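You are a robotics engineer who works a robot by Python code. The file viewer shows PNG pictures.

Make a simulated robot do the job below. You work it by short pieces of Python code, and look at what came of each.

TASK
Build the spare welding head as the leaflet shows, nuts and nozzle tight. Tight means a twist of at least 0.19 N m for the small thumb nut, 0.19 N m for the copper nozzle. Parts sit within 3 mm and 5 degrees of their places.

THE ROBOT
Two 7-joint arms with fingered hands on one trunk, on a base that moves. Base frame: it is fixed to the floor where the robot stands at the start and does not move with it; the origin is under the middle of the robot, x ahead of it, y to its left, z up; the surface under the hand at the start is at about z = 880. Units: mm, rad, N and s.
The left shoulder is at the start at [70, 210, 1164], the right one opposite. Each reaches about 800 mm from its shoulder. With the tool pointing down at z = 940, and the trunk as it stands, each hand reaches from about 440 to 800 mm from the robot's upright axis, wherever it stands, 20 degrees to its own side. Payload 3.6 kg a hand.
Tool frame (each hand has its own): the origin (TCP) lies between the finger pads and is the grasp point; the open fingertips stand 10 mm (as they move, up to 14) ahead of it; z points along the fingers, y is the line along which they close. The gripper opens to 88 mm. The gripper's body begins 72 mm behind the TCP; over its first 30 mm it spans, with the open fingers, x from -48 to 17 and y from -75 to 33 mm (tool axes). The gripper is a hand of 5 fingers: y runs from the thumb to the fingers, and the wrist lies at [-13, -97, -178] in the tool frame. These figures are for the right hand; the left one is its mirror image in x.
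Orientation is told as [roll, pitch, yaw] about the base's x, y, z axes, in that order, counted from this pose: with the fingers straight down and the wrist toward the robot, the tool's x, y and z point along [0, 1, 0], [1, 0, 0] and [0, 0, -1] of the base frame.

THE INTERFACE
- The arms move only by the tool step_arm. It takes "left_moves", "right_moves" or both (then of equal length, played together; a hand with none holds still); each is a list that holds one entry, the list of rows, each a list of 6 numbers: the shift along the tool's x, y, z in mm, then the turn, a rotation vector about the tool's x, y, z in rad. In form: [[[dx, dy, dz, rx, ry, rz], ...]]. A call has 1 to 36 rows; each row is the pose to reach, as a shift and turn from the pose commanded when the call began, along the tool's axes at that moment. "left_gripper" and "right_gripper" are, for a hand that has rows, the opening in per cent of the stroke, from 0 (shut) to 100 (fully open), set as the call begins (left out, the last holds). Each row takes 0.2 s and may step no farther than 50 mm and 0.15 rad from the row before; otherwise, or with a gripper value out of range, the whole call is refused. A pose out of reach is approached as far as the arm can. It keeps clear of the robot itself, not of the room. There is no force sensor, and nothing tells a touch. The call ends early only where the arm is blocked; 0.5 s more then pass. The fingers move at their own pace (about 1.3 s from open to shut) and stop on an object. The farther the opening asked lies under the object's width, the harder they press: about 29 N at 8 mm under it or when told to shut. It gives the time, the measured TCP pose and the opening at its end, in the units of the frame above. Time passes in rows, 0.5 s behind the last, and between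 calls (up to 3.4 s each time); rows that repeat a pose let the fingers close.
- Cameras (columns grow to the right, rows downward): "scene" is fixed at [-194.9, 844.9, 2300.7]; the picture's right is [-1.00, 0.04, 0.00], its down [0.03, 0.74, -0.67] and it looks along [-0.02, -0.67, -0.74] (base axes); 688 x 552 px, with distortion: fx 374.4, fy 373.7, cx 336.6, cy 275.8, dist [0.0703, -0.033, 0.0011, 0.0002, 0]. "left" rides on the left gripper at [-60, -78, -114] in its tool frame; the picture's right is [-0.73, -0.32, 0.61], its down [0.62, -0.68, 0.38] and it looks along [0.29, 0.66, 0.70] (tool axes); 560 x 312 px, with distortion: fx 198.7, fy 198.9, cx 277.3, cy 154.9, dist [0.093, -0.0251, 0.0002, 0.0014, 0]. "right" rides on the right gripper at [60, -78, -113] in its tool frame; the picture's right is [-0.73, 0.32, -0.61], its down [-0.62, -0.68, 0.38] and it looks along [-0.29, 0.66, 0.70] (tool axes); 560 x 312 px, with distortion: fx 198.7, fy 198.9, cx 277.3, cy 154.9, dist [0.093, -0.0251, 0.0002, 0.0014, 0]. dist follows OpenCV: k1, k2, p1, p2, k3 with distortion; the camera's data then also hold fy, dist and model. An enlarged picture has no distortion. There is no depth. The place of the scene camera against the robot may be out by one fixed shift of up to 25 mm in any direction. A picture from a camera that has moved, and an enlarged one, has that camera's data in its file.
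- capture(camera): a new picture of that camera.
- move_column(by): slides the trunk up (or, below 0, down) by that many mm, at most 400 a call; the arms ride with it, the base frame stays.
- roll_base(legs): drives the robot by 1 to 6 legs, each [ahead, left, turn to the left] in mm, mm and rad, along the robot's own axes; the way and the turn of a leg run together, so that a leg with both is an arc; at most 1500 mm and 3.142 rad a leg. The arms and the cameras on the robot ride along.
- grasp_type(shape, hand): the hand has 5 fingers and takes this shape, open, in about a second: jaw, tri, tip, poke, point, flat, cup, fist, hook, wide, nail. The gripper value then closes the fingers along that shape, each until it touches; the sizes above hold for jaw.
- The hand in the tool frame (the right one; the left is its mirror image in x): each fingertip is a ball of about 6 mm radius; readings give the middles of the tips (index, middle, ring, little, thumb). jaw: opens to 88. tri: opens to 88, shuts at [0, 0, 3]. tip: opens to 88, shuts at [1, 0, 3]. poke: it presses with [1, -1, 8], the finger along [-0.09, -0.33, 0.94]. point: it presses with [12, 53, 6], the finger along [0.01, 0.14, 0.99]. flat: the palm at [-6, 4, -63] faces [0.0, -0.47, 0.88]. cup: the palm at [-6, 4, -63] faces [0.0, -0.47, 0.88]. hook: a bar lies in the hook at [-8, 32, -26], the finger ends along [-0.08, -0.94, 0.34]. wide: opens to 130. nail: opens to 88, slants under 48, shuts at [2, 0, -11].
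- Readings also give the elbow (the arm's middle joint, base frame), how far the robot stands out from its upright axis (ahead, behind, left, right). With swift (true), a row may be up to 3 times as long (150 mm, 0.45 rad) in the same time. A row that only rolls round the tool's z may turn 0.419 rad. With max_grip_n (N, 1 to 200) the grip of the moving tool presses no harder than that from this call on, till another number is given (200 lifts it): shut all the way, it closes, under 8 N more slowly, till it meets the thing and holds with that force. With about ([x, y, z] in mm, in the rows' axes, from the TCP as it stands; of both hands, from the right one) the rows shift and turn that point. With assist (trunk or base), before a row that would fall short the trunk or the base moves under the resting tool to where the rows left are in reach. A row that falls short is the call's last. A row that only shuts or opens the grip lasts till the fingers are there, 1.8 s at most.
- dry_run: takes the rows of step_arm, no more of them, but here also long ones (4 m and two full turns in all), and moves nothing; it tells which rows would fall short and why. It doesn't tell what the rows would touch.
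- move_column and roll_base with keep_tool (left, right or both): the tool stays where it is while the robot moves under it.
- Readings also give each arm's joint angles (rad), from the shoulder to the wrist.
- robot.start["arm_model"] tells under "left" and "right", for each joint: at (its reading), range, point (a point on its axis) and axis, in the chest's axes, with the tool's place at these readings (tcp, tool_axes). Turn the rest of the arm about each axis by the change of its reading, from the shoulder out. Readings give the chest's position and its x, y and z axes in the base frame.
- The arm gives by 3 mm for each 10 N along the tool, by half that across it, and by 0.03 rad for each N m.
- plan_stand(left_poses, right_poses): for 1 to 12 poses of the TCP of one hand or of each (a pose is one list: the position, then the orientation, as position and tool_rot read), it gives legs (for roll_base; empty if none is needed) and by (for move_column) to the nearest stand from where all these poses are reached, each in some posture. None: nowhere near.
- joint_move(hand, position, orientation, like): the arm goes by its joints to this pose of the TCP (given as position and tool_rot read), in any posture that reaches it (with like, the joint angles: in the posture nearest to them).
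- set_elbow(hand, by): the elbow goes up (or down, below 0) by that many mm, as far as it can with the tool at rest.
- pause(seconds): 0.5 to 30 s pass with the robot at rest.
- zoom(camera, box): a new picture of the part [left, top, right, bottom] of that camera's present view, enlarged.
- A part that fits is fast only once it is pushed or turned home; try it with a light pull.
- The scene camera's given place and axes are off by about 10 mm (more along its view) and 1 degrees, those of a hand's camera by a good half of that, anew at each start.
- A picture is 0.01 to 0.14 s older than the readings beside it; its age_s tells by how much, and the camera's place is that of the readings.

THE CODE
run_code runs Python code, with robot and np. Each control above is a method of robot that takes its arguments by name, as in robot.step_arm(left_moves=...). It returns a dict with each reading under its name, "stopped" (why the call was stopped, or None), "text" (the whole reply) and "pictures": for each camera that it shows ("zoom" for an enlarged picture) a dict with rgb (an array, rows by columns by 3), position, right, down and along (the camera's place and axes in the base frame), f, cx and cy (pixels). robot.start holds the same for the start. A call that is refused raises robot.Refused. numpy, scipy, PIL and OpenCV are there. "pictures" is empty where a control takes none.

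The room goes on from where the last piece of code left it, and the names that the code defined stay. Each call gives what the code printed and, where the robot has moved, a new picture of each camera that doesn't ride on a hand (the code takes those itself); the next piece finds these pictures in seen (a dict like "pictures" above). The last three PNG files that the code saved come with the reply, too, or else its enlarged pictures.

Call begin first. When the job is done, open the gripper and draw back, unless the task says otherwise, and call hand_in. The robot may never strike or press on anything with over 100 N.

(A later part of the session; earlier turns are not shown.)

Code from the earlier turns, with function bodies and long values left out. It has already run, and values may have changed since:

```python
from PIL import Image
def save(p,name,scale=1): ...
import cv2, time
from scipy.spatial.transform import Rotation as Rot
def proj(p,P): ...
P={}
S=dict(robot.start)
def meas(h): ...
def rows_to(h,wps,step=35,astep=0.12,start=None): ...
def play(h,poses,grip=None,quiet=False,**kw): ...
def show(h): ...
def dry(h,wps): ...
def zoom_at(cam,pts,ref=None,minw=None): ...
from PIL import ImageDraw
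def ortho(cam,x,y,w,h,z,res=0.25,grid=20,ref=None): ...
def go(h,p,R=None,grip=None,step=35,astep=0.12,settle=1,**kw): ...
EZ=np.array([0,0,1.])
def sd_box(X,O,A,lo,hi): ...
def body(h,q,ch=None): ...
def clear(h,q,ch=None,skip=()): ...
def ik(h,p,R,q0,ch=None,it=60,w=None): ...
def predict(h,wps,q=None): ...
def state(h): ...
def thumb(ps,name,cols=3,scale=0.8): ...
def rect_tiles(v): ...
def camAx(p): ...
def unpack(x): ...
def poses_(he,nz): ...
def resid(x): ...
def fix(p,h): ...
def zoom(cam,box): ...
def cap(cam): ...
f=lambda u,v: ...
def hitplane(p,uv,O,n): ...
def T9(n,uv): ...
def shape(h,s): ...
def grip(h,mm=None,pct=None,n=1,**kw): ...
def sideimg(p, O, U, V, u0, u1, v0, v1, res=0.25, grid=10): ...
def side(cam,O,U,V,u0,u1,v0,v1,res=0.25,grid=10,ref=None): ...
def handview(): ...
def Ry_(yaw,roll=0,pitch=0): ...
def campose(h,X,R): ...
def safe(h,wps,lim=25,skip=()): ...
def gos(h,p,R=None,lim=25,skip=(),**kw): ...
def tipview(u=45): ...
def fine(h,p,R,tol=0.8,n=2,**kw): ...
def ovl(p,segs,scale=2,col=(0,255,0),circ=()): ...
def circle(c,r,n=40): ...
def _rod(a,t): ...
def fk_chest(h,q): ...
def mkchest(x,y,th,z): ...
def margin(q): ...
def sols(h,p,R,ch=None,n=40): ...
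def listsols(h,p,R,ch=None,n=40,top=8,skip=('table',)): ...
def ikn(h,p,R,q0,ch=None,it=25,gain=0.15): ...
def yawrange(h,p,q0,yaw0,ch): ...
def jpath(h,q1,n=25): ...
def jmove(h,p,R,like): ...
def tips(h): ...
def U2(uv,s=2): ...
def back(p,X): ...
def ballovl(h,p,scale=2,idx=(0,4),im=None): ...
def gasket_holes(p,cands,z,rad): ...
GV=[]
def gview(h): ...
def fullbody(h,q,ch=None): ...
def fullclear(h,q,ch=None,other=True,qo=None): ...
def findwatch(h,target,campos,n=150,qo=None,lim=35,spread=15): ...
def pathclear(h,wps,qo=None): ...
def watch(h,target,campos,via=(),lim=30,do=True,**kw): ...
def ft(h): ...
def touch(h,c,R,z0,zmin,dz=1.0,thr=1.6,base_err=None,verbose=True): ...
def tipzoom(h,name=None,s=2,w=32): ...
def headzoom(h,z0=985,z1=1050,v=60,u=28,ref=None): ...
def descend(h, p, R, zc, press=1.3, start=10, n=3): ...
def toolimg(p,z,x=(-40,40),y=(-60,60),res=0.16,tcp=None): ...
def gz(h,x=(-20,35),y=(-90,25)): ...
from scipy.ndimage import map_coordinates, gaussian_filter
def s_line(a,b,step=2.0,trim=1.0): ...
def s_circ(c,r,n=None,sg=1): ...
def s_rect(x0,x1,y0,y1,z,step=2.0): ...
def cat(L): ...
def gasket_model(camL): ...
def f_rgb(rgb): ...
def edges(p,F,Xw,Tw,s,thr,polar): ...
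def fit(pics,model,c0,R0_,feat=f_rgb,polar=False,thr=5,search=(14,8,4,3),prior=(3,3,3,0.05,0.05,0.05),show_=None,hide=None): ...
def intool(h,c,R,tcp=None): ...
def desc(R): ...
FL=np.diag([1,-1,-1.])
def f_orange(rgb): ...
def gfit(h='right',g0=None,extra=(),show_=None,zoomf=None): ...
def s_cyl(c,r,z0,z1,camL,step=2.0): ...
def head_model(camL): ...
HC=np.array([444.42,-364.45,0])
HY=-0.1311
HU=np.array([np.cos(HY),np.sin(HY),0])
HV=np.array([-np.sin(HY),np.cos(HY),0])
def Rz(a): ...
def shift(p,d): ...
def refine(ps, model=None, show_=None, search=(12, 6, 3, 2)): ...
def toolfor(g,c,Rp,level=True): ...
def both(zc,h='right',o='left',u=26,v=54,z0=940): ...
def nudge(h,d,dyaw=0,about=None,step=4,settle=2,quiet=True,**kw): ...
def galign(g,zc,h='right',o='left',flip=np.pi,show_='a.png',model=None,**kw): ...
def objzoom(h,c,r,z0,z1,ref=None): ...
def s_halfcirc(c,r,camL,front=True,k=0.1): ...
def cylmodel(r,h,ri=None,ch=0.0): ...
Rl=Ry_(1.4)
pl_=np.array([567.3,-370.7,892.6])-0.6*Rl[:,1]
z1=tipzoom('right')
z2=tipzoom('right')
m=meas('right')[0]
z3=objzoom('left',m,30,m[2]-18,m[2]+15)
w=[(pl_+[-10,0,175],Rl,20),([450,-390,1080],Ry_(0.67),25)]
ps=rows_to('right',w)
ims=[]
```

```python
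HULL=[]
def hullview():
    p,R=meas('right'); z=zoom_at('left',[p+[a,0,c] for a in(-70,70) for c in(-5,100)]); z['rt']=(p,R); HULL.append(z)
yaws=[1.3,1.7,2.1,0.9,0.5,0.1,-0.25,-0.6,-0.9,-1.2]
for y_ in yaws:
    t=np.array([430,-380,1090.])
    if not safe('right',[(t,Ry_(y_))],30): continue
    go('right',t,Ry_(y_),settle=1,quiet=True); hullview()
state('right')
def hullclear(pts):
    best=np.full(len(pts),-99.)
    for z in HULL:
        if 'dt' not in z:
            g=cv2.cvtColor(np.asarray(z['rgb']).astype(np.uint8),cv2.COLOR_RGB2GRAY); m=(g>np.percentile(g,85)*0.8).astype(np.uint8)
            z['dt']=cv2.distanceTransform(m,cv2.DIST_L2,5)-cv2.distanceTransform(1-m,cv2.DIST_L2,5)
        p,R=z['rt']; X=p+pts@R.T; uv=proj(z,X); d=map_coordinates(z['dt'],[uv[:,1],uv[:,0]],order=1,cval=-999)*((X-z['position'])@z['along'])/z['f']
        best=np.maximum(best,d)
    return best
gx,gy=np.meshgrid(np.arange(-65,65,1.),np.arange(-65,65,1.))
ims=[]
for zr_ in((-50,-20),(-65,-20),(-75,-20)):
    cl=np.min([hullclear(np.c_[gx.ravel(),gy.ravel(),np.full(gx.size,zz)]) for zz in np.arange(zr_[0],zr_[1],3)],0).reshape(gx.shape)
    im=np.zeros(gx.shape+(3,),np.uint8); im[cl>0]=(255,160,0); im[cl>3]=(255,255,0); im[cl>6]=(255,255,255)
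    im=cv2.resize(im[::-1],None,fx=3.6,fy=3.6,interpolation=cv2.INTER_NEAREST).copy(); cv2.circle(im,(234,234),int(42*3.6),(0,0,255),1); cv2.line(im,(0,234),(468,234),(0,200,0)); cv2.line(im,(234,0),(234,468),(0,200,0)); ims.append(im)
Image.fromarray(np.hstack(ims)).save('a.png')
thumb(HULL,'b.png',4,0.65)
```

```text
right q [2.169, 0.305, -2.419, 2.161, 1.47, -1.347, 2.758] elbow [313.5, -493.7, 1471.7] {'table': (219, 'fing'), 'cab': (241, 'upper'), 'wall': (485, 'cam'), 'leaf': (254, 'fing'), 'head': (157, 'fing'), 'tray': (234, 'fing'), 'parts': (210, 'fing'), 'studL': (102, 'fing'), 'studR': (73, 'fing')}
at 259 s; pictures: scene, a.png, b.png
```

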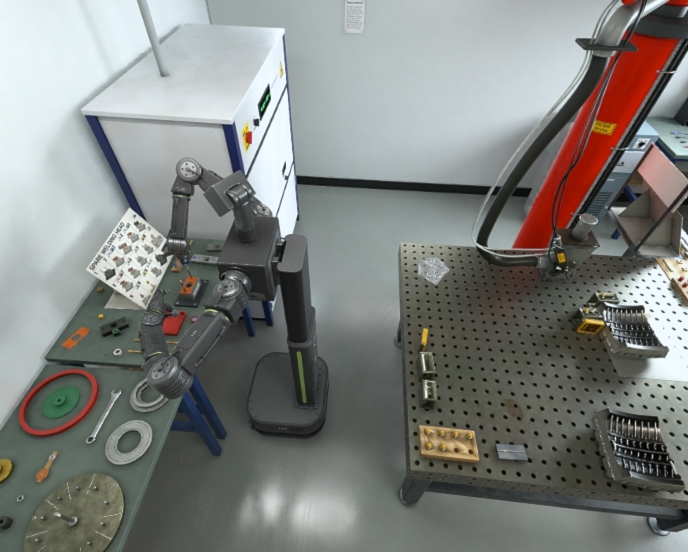

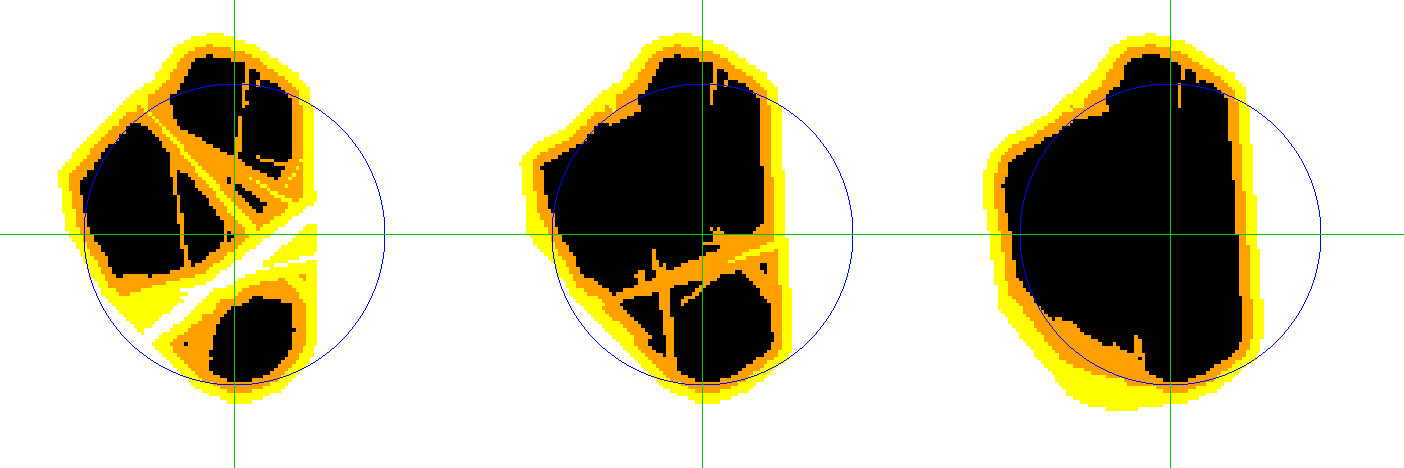

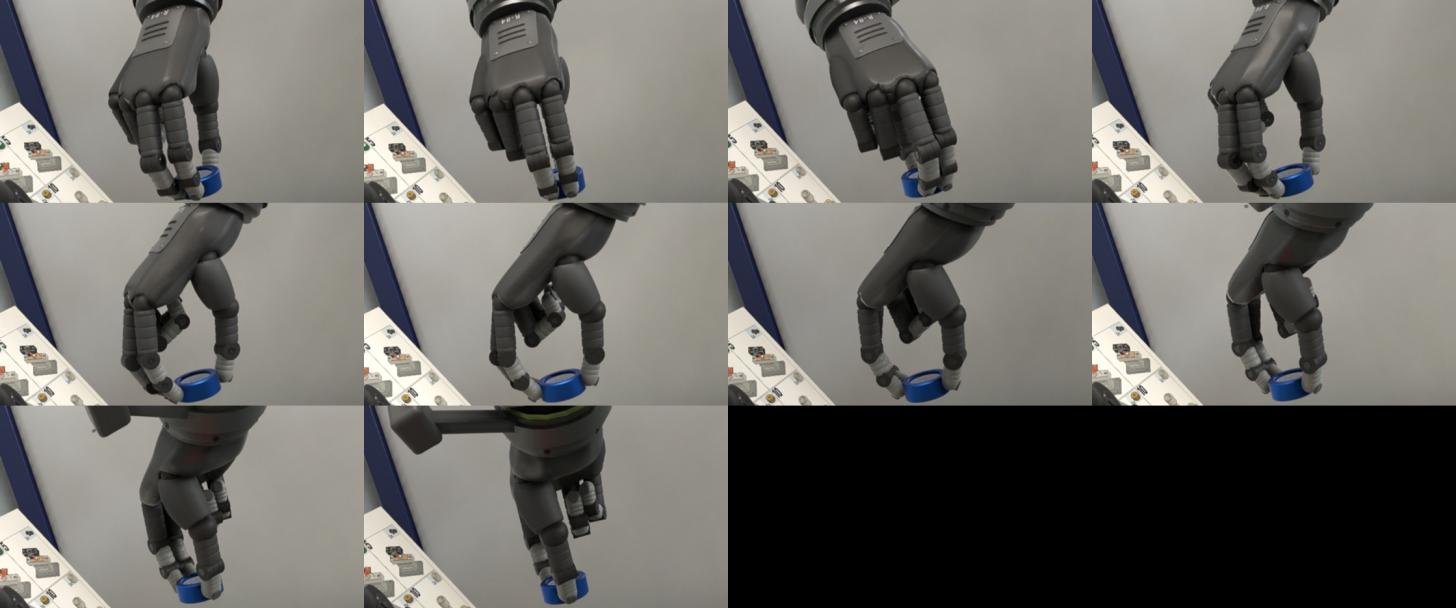

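```python
def f_blue(rgb):
    a=rgb.astype(np.float32); return np.clip(a[...,2]-a[...,0],0,45)[...,None]*2
def lens_model(camL):
    L=[s_halfcirc([0,0,13.3],16.75,camL,False),s_halfcirc([0,0,0.6],16.75,camL,True),s_cyl((0,0),16.75,0.6,13.3,camL,1.5),s_halfcirc([0,0,14],12.4,camL,True)]
    return cat(L)
def head2(zoff,studs=True,rect=(24,52)):
    def m(camL):
        L=[s_rect(-rect[0],rect[0],-rect[1],rect[1],zoff,2.5)]
        for y in(42,-42): L+= [s_cyl((0,y),2.8,zoff+4,70,camL),s_cyl((0,y),3,72,82,camL)]
        return cat(L)
    return m
def stud_model(z0):
    def m(camL):
        L=[]
        for y in(42,-42): L+= [s_cyl((0,y),2.8,z0,70,camL,1.0),s_cyl((0,y),3,72,82,camL,1.0)]
        L+=[s_line([-30,-52,0],[-30,52,0]),s_line([30,-52,0],[30,52,0]),s_line([-30,52,0],[-24,52,0],1),s_line([24,52,0],[30,52,0],1),s_line([-30,-52,0],[-24,-52,0],1),s_line([24,-52,0],[30,-52,0],1)]
        return cat(L)
    return m
Rl=Ry_(0.72)
gos('right',[440,-370,1075],Rl,skip=('table',),quiet=True)
fine('right',HC+1.5*Rl[:,1]+[0,0,1050],Rl)
go('right',HC+1.5*Rl[:,1]+[0,0,975],Rl,step=10,settle=2)
def views2(h,o,zlo,zhi,r=22):
    rh,ro=cap(h),cap(o)
    big=lambda hh,ref:zoom_at(hh,[HC+HU*a+HV*b+EZ*c for a in(-30,30) for b in(-52,52) for c in(941,max(zhi,1000))],ref)
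    return objzoom(h,HC,r,zlo,zhi,rh),big(h,rh),objzoom(o,HC,r,zlo,zhi,ro),big(o,ro)
def lalign(g,zlo,zhi,feat,model,hm,h='right',o='left',thr=8,r=22,show_='a.png',showh=None,prior=(3,3,3,0.1,0.1,0.001)):
    a,A,b,B=views2(h,o,zlo,zhi,r); dh=refine([A],hm,show_=showh and 'b.png'); do=refine([B],hm,show_=showh and 'c.png'); tt,Rt=a['tcp']
    c,Rp,info=fit([shift(a,dh),shift(b,do)],model,tt+dh+Rt@g[0],Rt@g[1],feat,False,thr,search=(24,12,6,3),prior=prior,show_=show_)
    print('bottom centre',(c-HC).round(2),'tilt',Rp[:2,2].round(3),info)
    return c,Rp,intool(h,c-dh,Rp,(tt,Rt))
gl=(np.array([0,-1.5,12.8]),FL)
c,Rp,gl=lalign(gl,940,978,f_blue,lens_model,stud_model(5),showh=True); print(gl[0])
```

```text
right at [ 446.2 -363.2 1049.5] off [ 0.7  0.3 -0.5] [ 0.003 -0.005 -0.006] open 25.7
right t 268.6 pos [ 447.2 -361.2  973.8] rpy [-0.001 -0.006  0.714] open 25.1 err [ 1.7  2.3 -1.2] [ 0.003 -0.005 -0.006]
  cam shift [-0.03  0.71 -0.39] [(328, 313)]
  cam shift [ 0.33  0.05 -0.01] [(263, 184)]
bottom centre [  1.37   0.64 961.99] tilt [-0.001 -0.009] [(65, 53), (88, 59)]
[-1.597 -3.28  11.399]
at 269 s; pictures: scene, b.png, c.png, a.png
```

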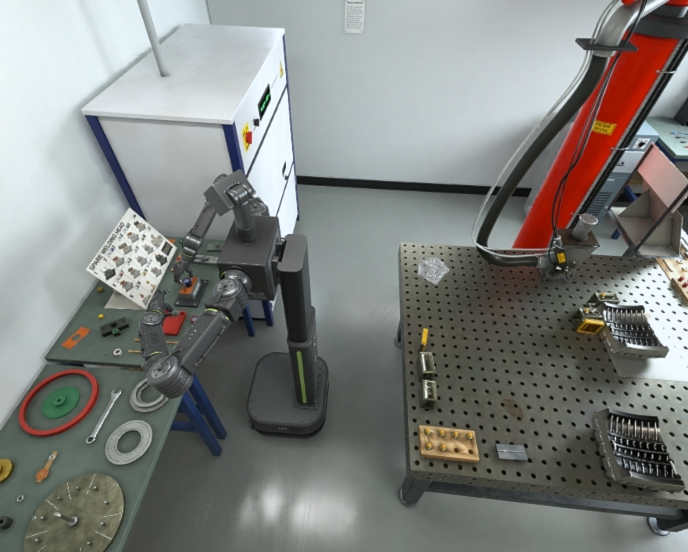

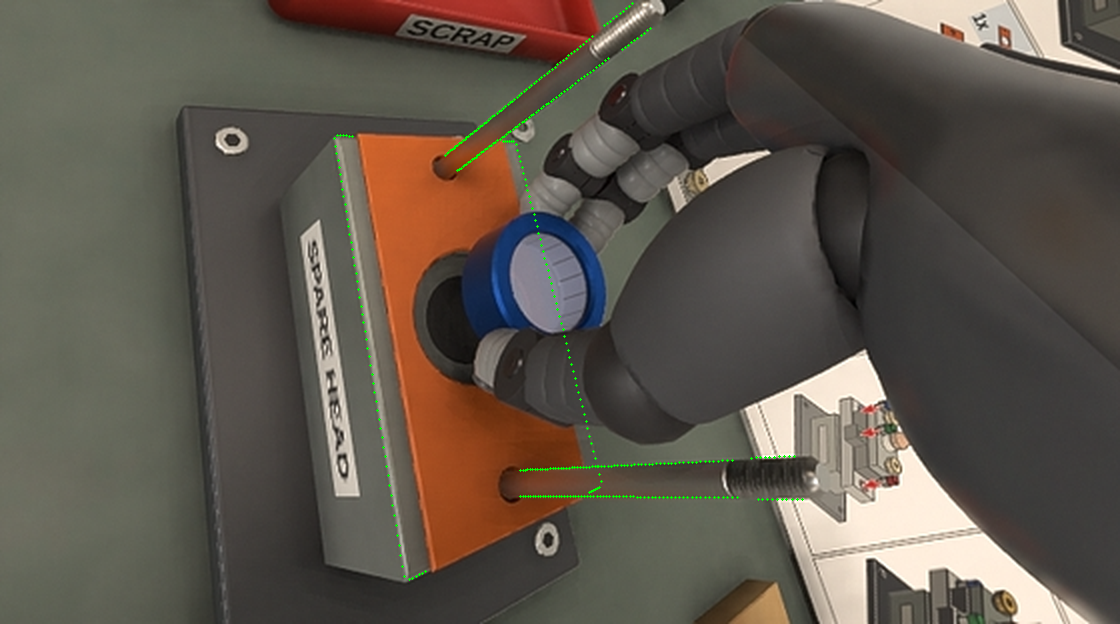

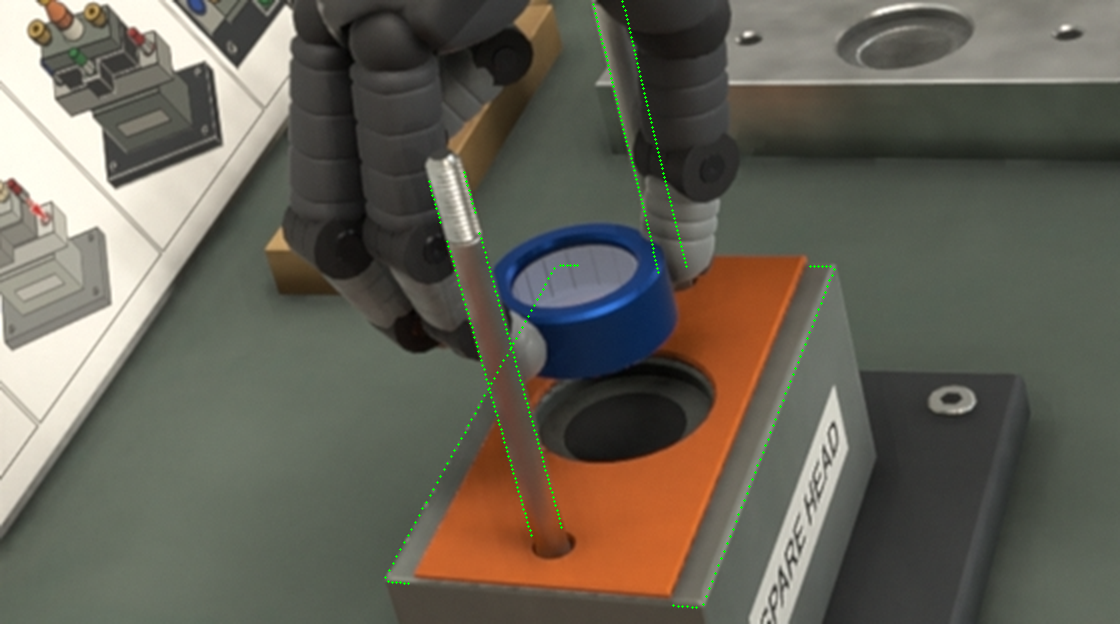

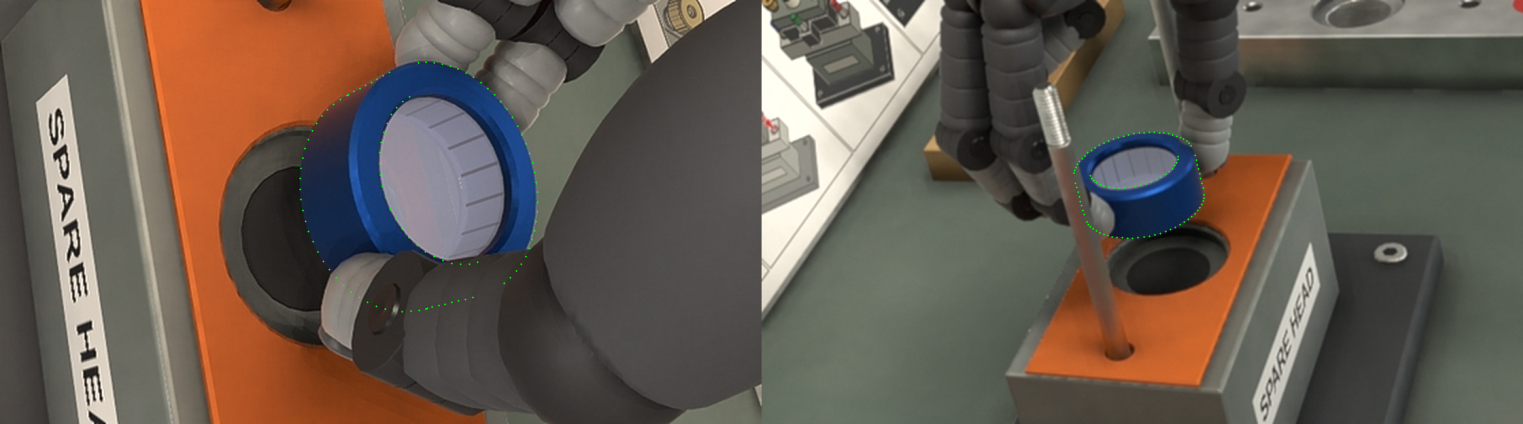

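```python
nudge('right',[-1.37,-0.64,-16.5],step=5)
c,Rp,gl=lalign(gl,938,962,f_blue,lens_model,stud_model(5),show_=None); print(S['right_opening'],ft('right'))
e=(c-HC)[:2]
if np.linalg.norm(e)>0.5:
    nudge('right',[-0.7*e[0],-0.7*e[1],0])
    c,Rp,gl=lalign(gl,938,962,f_blue,lens_model,stud_model(5),show_=None)
nudge('right',[0,0,939.8-c[2]],step=1.5); show('right')
c,Rp,gl=lalign(gl,935,957,f_blue,lens_model,stud_model(5))
```

```text
cam shift [ 0.41 -0.1  -0.4 ] [(376, 346)]
  cam shift [0.22 0.27 0.24] [(260, 187)]
bottom centre [  0.14   0.03 945.9 ] tilt [-0.001 -0.023] [(64, 54), (91, 66)]
25.1 [[7.7, 16.6, 2.6], [1.7, -21.8, 3.1]]
right t 272.0 pos [ 444.5 -362.3  953.3] rpy [0.    0.    0.713] open 22.7 err [0.3 1.8 0.9] [ 0.    -0.    -0.007]
  cam shift [ 0.61 -0.77 -0.8 ] [(369, 343)]
  cam shift [0.25 0.14 0.13] [(270, 204)]
bottom centre [  0.31  -0.21 940.62] tilt [0.093 0.003] [(49, 42), (72, 44)]
at 272 s; pictures: scene, a.png
```

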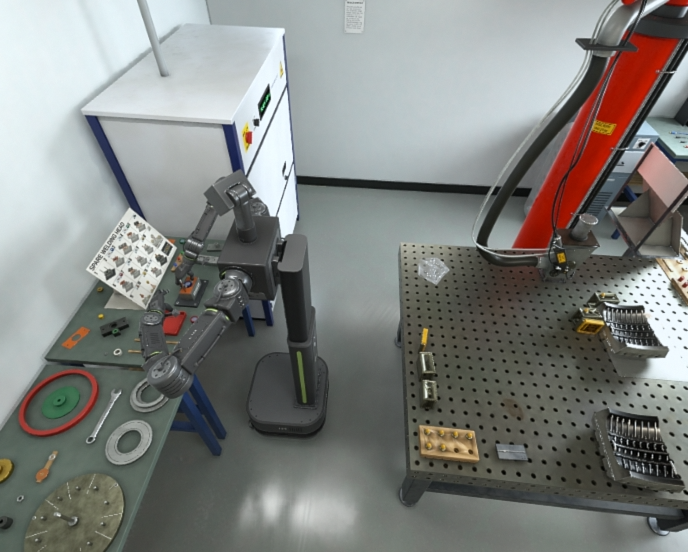

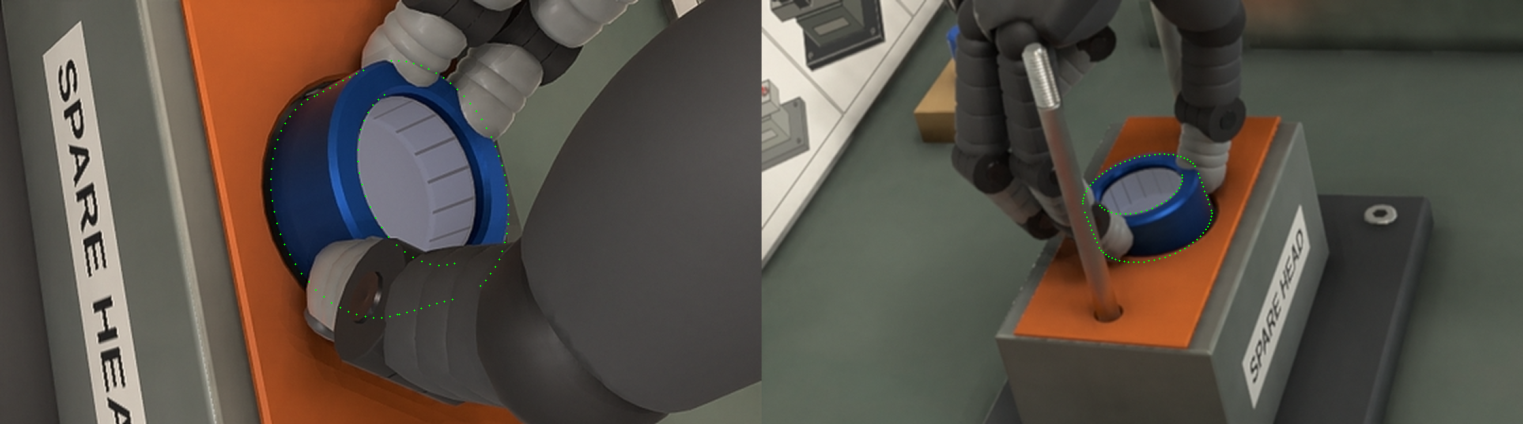

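```python
grip('right',38,n=4)
nudge('right',[0,0,12],step=6)
a,A,b,B=views2('right','left',935,955); thumb([a,b],'a.png',2,1.3)
dh=refine([A],stud_model(5)); do=refine([B],stud_model(5))
def lens_top(camL): return cat([s_halfcirc([0,0,13.3],16.75,camL,False),s_halfcirc([0,0,14],12.4,camL,True),s_cyl((0,0),16.75,8,13.3,camL,1.0)])
c,Rp,info=fit([shift(a,dh),shift(b,do)],lens_top,HC+[0,0,936],np.eye(3),f_blue,False,8,search=(24,12,6,3),prior=(3,3,3,.1,.1,.001),show_='b.png'); print(c-HC,Rp[:2,2],info)
```

```text
right opening 32.7 [[6.6, 20.3, 2.7], [-7.9, 21.7, 3.0], [0.2, -22.0, 1.9]]
  cam shift [-0.36  0.45 -0.54] [(351, 336)]
  cam shift [ 0.43 -0.16 -0.29] [(271, 185)]
[  0.381  -0.012 937.785] [-0.003 -0.004] [(59, 52), (67, 57)]
at 275 s; pictures: scene, a.png, b.png
```

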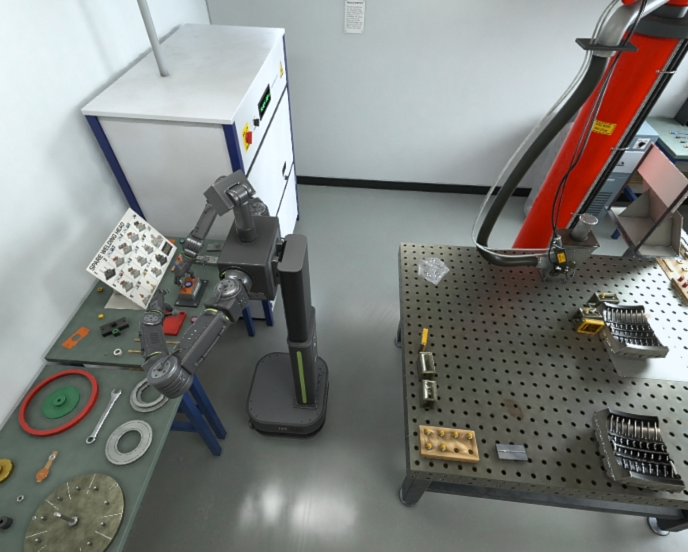

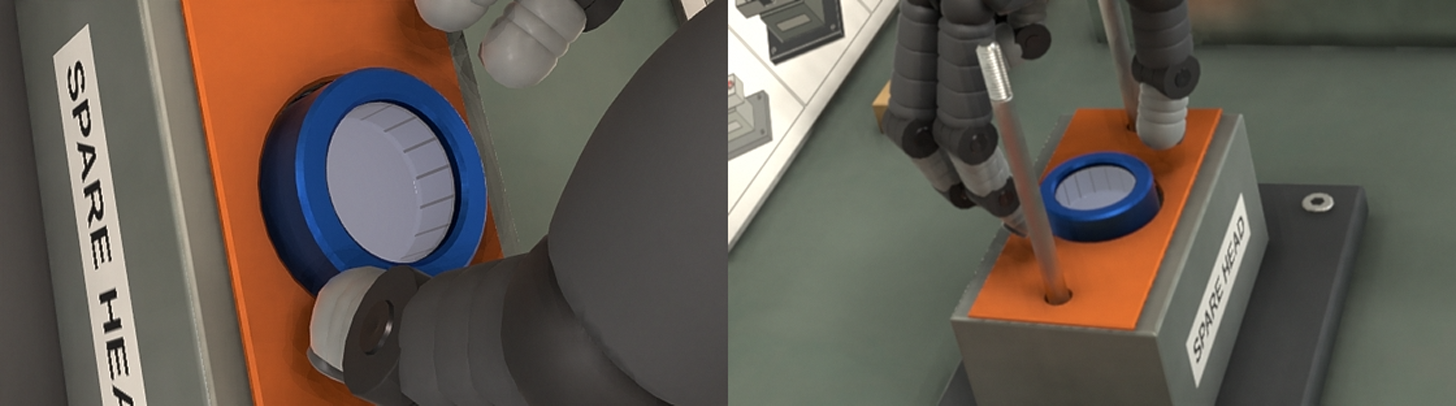

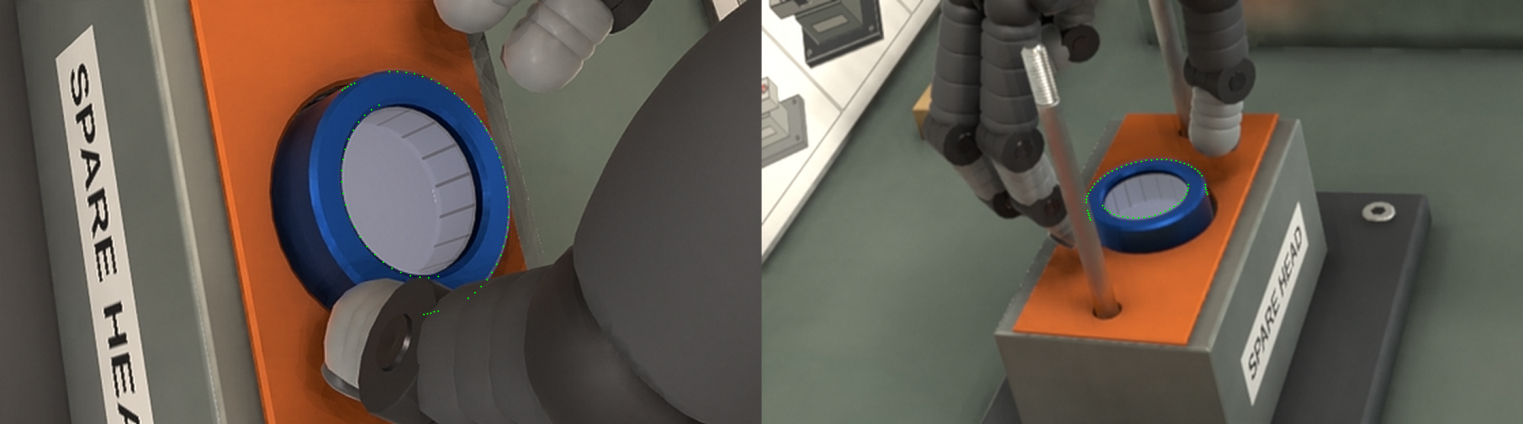

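```python
nudge('right',[0,0,95],step=15)
R=Ry_(-0.9); t=np.array([409,-579,900.])-R@np.array([70,-30,170]); print(t)
gos('right',[430,-450,1075],Ry_(0),quiet=True); gos('right',t,R,settle=2); state('right')
def longblk_model(camL):
    return cat([s_rect(-24,24,-80,80,0,2.5),s_circ([0,67,0],9.6),s_circ([0,-67,0],9.6),s_circ([0,0,0],17.8)])
ref=cap('right'); im,z=ortho('right',409,-579,90,190,903,0.2,10,ref); P['b1b']=z
z2=objzoom('left',(409,-579),70,880,905)
im.save('a.png'); save(z2,'b.png',2)
```

```text
[ 372.815 -646.013 1070.   ]
right t 281.3 pos [ 374.3 -646.9 1067.2] rpy [ 0.004  0.004 -0.901] open 38.3 err [ 1.5 -0.9 -2.8] [ 0.006 -0.001 -0.001]
right q [1.593, 1.606, -1.895, 2.231, 0.717, -1.292, 1.604] elbow [43.7, -694.1, 1319.7] {'table': (197, 'fing'), 'cab': (81, 'fore'), 'wall': (508, 'fing'), 'leaf': (261, 'fing'), 'head': (255, 'cam'), 'tray': (374, 'cam'), 'parts': (152, 'fing'), 'studL': (255, 'cam'), 'studR': (194, 'cam')}
at 281 s; pictures: scene, a.png, b.png
```

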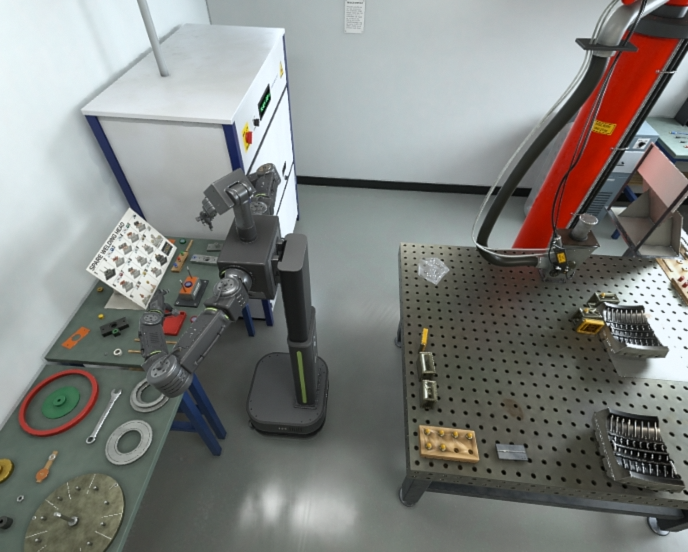

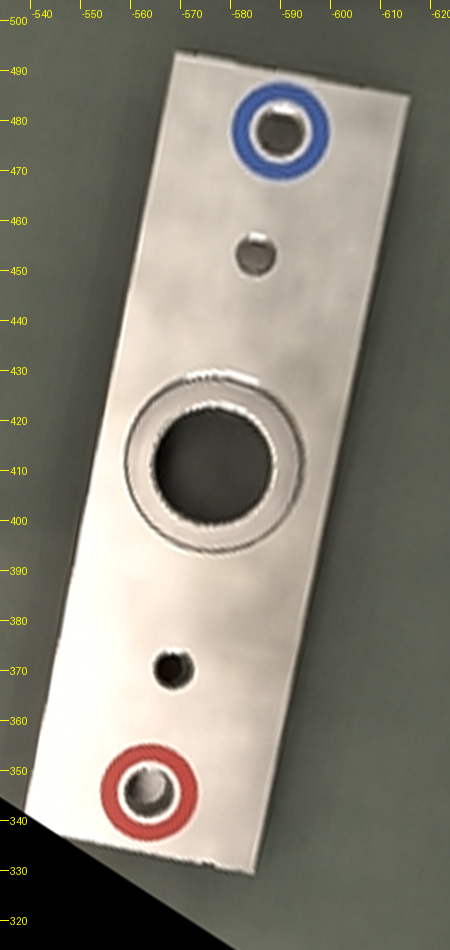

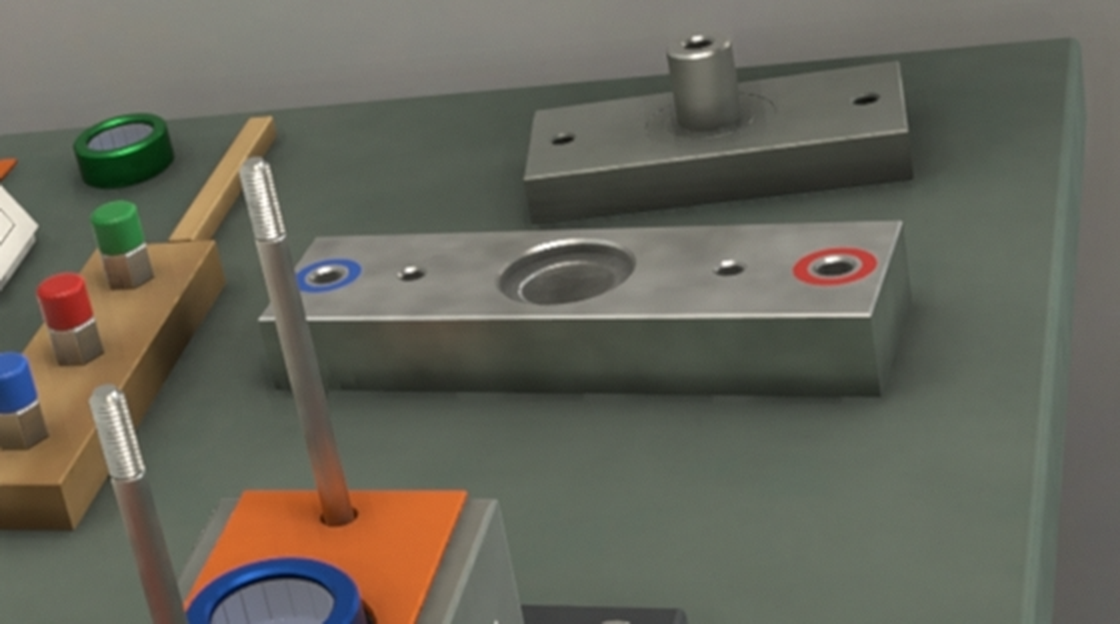

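```python
def boxedges(x0,x1,y0,y1,z0,z1,camL,step=2.5):
    L=[s_rect(x0,x1,y0,y1,z1,step)]; c=[(x0,y0),(x1,y0),(x1,y1),(x0,y1)]; nn=[(0,-1),(1,0),(0,1),(-1,0)]
    vis=[(camL[:2]-np.array(c[i]))@np.array(nn[i])>3 for i in range(4)]
    for i in range(4):
        if vis[i]: L.append(s_line([*c[i],z0],[*c[(i+1)%4],z0],step))
        if vis[i] or vis[i-1]: L.append(s_line([*c[i],z0],[*c[i],z1],step))
    return L
def longblk_model(camL):
    return cat(boxedges(-24,24,-79,79,-24,0,camL)+[s_circ([0,67,0],9.7),s_circ([0,-67,0],9.7),s_circ([0,67,0],6.2),s_circ([0,-67,0],6.2),s_circ([0,0,0],17.9)])
ang=np.arctan2(-16.6,82.8)   # red -> blue
bc,bR,info=fit([P['b1b'],z2,GV[2][1],GV[4][1]],longblk_model,[411.5,-577,903.8],Rz(ang-np.pi/2),search=(8,5,3),prior=(3,3,1,.003,.003,.03),show_='a.png'); print(bc,desc(bR),info)
yb=np.arctan2(bR[1,0],bR[0,0]); Rb=Ry_(yb); print(yb)
pb=np.r_[bc[:2],903.8-9+3]+6*Rb[:,0]
w=[([400,-600,1030],Ry_(-1.2)),(pb+[0,0,60],Rb),(pb,Rb)]
print(predict('right',w)); print(dry('right',w))
```

```text
[ 410.333 -578.879  903.647] yaw -1.7664 tilt [-0.     0.005] [(359, 75), (420, 197), (210, 121), (355, 322)]
-1.766359573750281
{'q': array([ 1.53,  0.74, -2.41,  1.65,  1.13, -1.31,  2.8 ]), 'miss': np.float64(0.1), 'table': (26, 'fing'), 'cab': (42, 'upper'), 'wall': (421, 'cam'), 'leaf': (137, 'cam'), 'head': (90, 'palm'), 'tray': (228, 'fore'), 'parts': (-19, 'fing'), 'studL': (118, 'fore'), 'studR': (42, 'fore')}
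every row is in reach
right fingertips at the last pose, as now bent (base frame): [[419.0, -605.0, 893.0], [405.0, -602.0, 893.0], [398.0, -569.0, 943.0], [389.0, -566.0, 948.0], [423.0, -553.0, 893.0]]
at 281 s; pictures: scene, a.png
```

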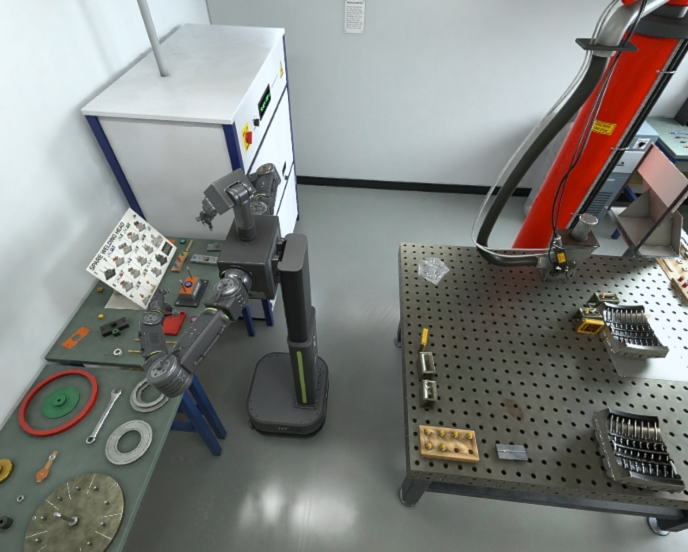

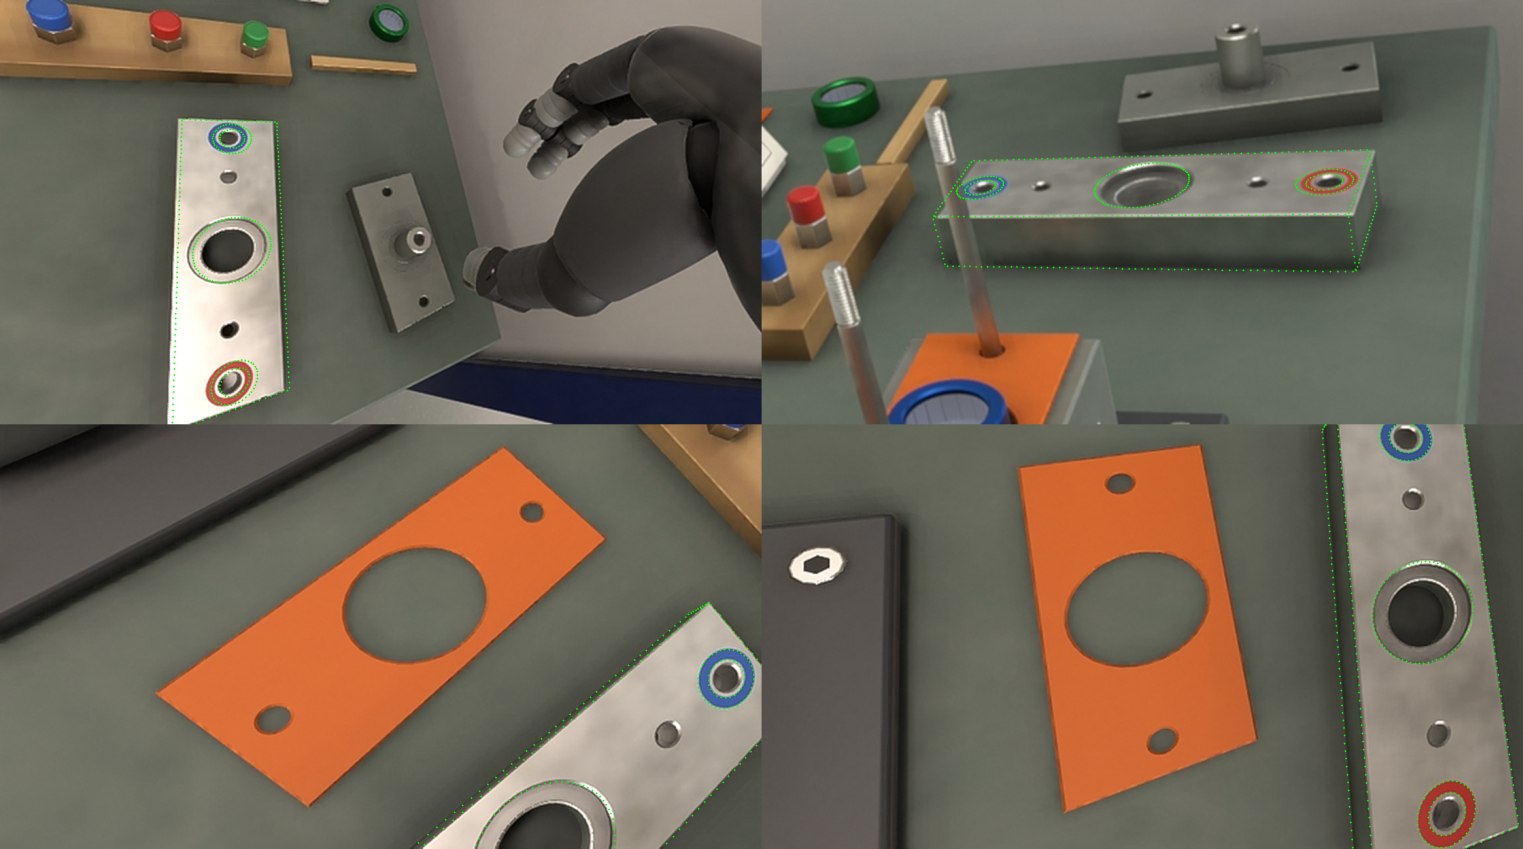

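```python
shape('right','jaw'); grip('right',68,n=2,max_grip_n=200)
w=[([400,-600,1030],Ry_(-1.2)),(pb+[0,0,70],Rb)]
play('right',rows_to('right',w)); state('right')
fine('right',pb+[0,0,30],Rb); fine('right',pb,Rb,step=10,n=1); state('right')
z1=tipzoom('right',w=45)
grip('right',pct=0,n=6); print(S['right_fingertips']); show('right')
nudge('right',[0,0,15],step=4); show('right'); print(S['right_fingertips'])
m=meas('right')[0]; z2=tipzoom('right',w=60); z3=objzoom('left',m,70,m[2]-25,m[2]+10)
thumb([z1,z2,z3],'a.png',2,1.3)
```

```text
right jaw None 79.8 [[5.1, 48.3, 3.1], [-9.9, 49.5, 3.8], [-23.3, 41.3, 2.3], [-36.2, 38.6, -11.9], [0.1, -48.7, 1.2]]
right opening 72.6 [[4.4, 39.4, 4.6], [-8.2, 39.4, 3.2], [0.2, -40.8, 3.1]]
right t 286.2 pos [ 417.6 -577.6  966.2] rpy [ 0.002  0.001 -1.769] open 68.2 err [ 1.4  2.4 -1.6] [ 0.001 -0.002 -0.003]
right q [1.742, 0.819, -2.433, 1.831, 1.19, -1.417, 2.777] elbow [261.3, -625.9, 1345.4] {'table': (96, 'fing'), 'cab': (103, 'upper'), 'wall': (421, 'cam'), 'leaf': (172, 'cam'), 'head': (133, 'palm'), 'tray': (271, 'palm'), 'parts': (51, 'fing'), 'studL': (148, 'fore'), 'studR': (84, 'palm')}
right at [ 417.1 -579.8  926.8] off [ 0.9  0.2 -1. ] [ 0.001 -0.    -0.001] open 68.2
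right at [ 416.8 -581.3  898. ] off [ 0.6 -1.3  0.2] [ 0.001 -0.002 -0.001] open 68.2
right q [1.566, 0.738, -2.442, 1.672, 1.138, -1.299, 2.817] elbow [278.8, -606.3, 1304.3] {'table': (27, 'fing'), 'cab': (121, 'upper'), 'wall': (422, 'cam'), 'leaf': (139, 'cam'), 'head': (92, 'palm'), 'tray': (229, 'fore'), 'parts': (-18, 'fing'), 'studL': (119, 'fore'), 'studR': (43, 'fore')}
right opening 34.0 [[3.6, 24.7, 3.9], [-9.6, 24.7, 3.3], [1.0, -29.3, 2.9]]
[[3.6, 24.7, 3.9], [-9.6, 24.7, 3.3], [-23.6, 25.7, -0.1], [-36.5, 20.9, -9.9], [1.0, -29.3, 2.9]]
right t 292.3 pos [ 416.8 -581.5  897.8] rpy [ 0.001  0.003 -1.766] open 34.0 err [ 0.6 -1.5  0. ] [ 0.003 -0.002  0.   ]
right t 293.6 pos [ 417.6 -581.7  912.7] rpy [ 0.003  0.001 -1.767] open 33.6 err [ 1.4 -1.7 -0.1] [ 0.    -0.003 -0.001]
[[3.6, 24.7, 3.9], [-9.6, 24.7, 3.3], [-23.2, 25.1, 0.2], [-36.6, 20.9, -9.8], [0.0, -28.9, 3.2]]
at 294 s; pictures: scene, a.png
```

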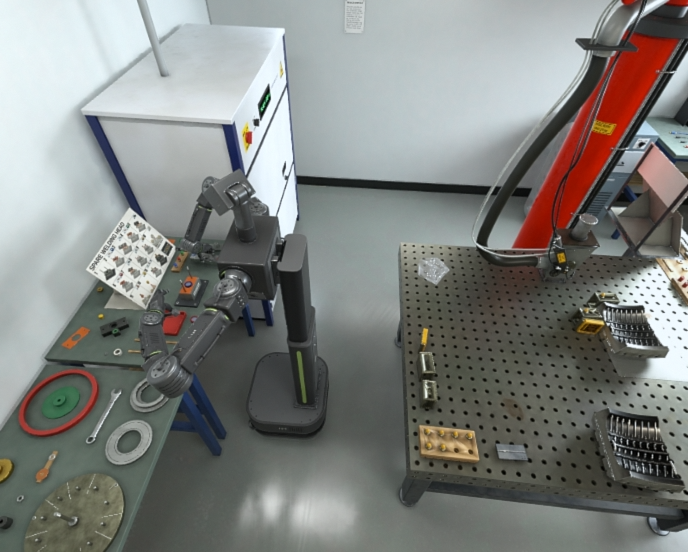

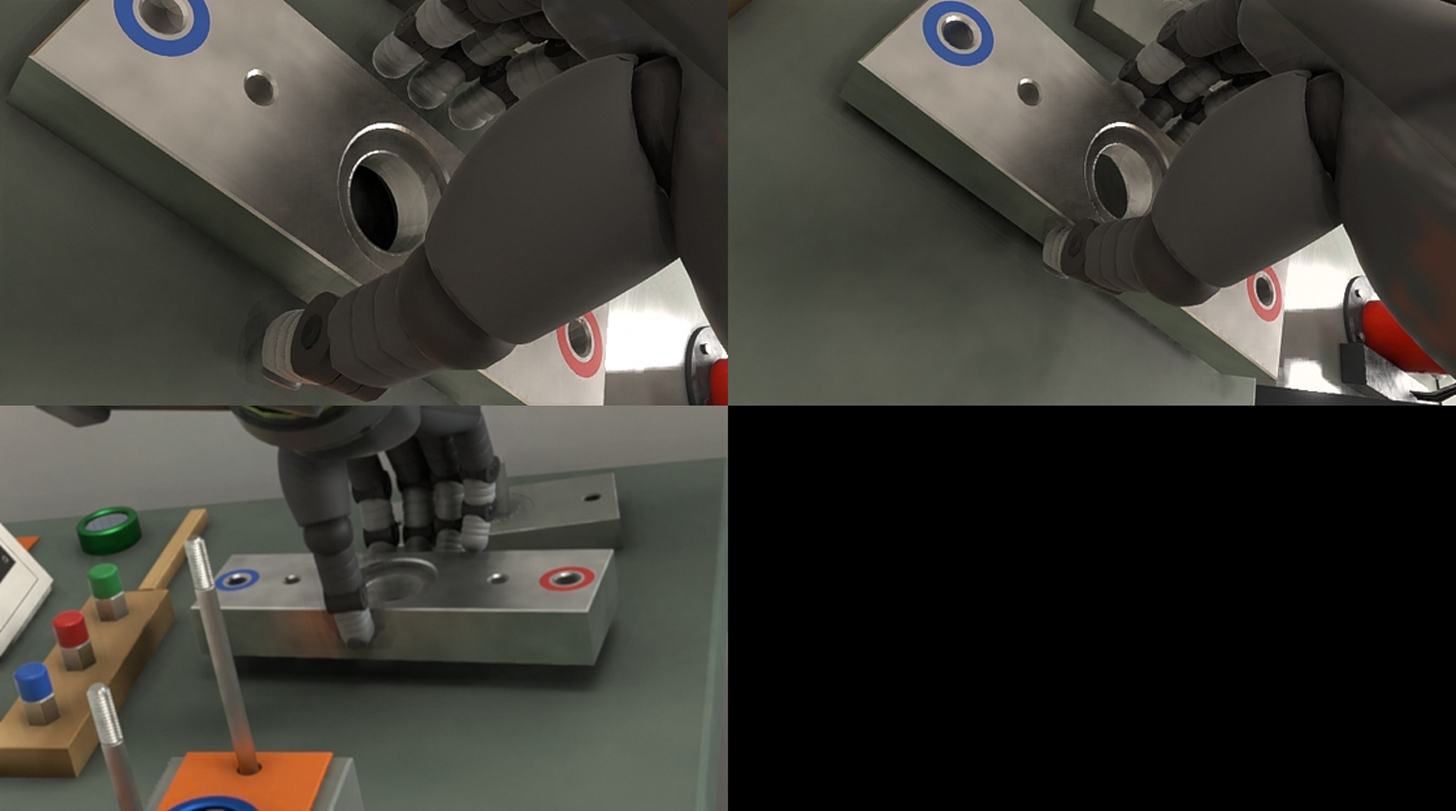

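```python
def pfit(model,g,h='right',box=((-85,75),(-28,28),(-8,18)),extra=(),show_=None,search=(14,8,4,3),**kw):
    p,R=meas(h); z=zoom_at(h,[p+R@np.array([a,b,c]) for a in box[0] for b in box[1] for c in box[2]]); t,R=z['tcp']
    c,Rp,info=fit([z,*extra],model,t+R@g[0],R@g[1],search=search,show_=show_,**kw); a,b=intool(h,c,Rp,z['tcp'])
    print('in hand',a.round(2),Rot.from_matrix(b@g[1].T).as_rotvec(),'tilt',Rp[:2,2].round(3),info,'open',S[h+'_opening']); return a,b
gb0=(np.array([-6,-2.3,-6]),Rb.T@Rz(yb))
gb=pfit(longblk_model,gb0,show_='a.png')
w=[(pb+[0,0,60],Rb,15),([410,-560,1020],Ry_(-1.2),15),([430,-520,1062],Ry_(-0.6),15),([435,-480,1065],Ry_(HY),15)]
assert safe('right',w,15,skip=('table','parts'))
ps=rows_to('right',w,astep=0.08); play('right',ps+[ps[-1]]); state('right')
gb=pfit(longblk_model,gb,show_='b.png')
```

```text
in hand [-7.52 -1.97 -4.14] [-0.024  0.003  0.038] tilt [-0.001  0.023] [(341, 286)] open 33.6
right t 299.3 pos [ 434.9 -480.6 1063. ] rpy [-0.002  0.005 -0.136] open 33.0 err [-0.1 -0.6 -2. ] [-0.001  0.005 -0.005]
right q [1.812, 1.251, -2.162, 2.297, 0.714, -1.019, 1.363] elbow [152.0, -682.5, 1339.4] {'table': (193, 'fing'), 'cab': (39, 'upper'), 'wall': (451, 'fing'), 'leaf': (206, 'fing'), 'head': (147, 'fing'), 'tray': (269, 'fing'), 'parts': (152, 'fing'), 'studL': (154, 'fing'), 'studR': (85, 'fing')}
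in hand [-8.08 -0.08 -4.06] [-0.006  0.026 -0.007] tilt [-0.028 -0.023] [(308, 234)] open 33.0
at 299 s; pictures: scene, a.png, b.png
```

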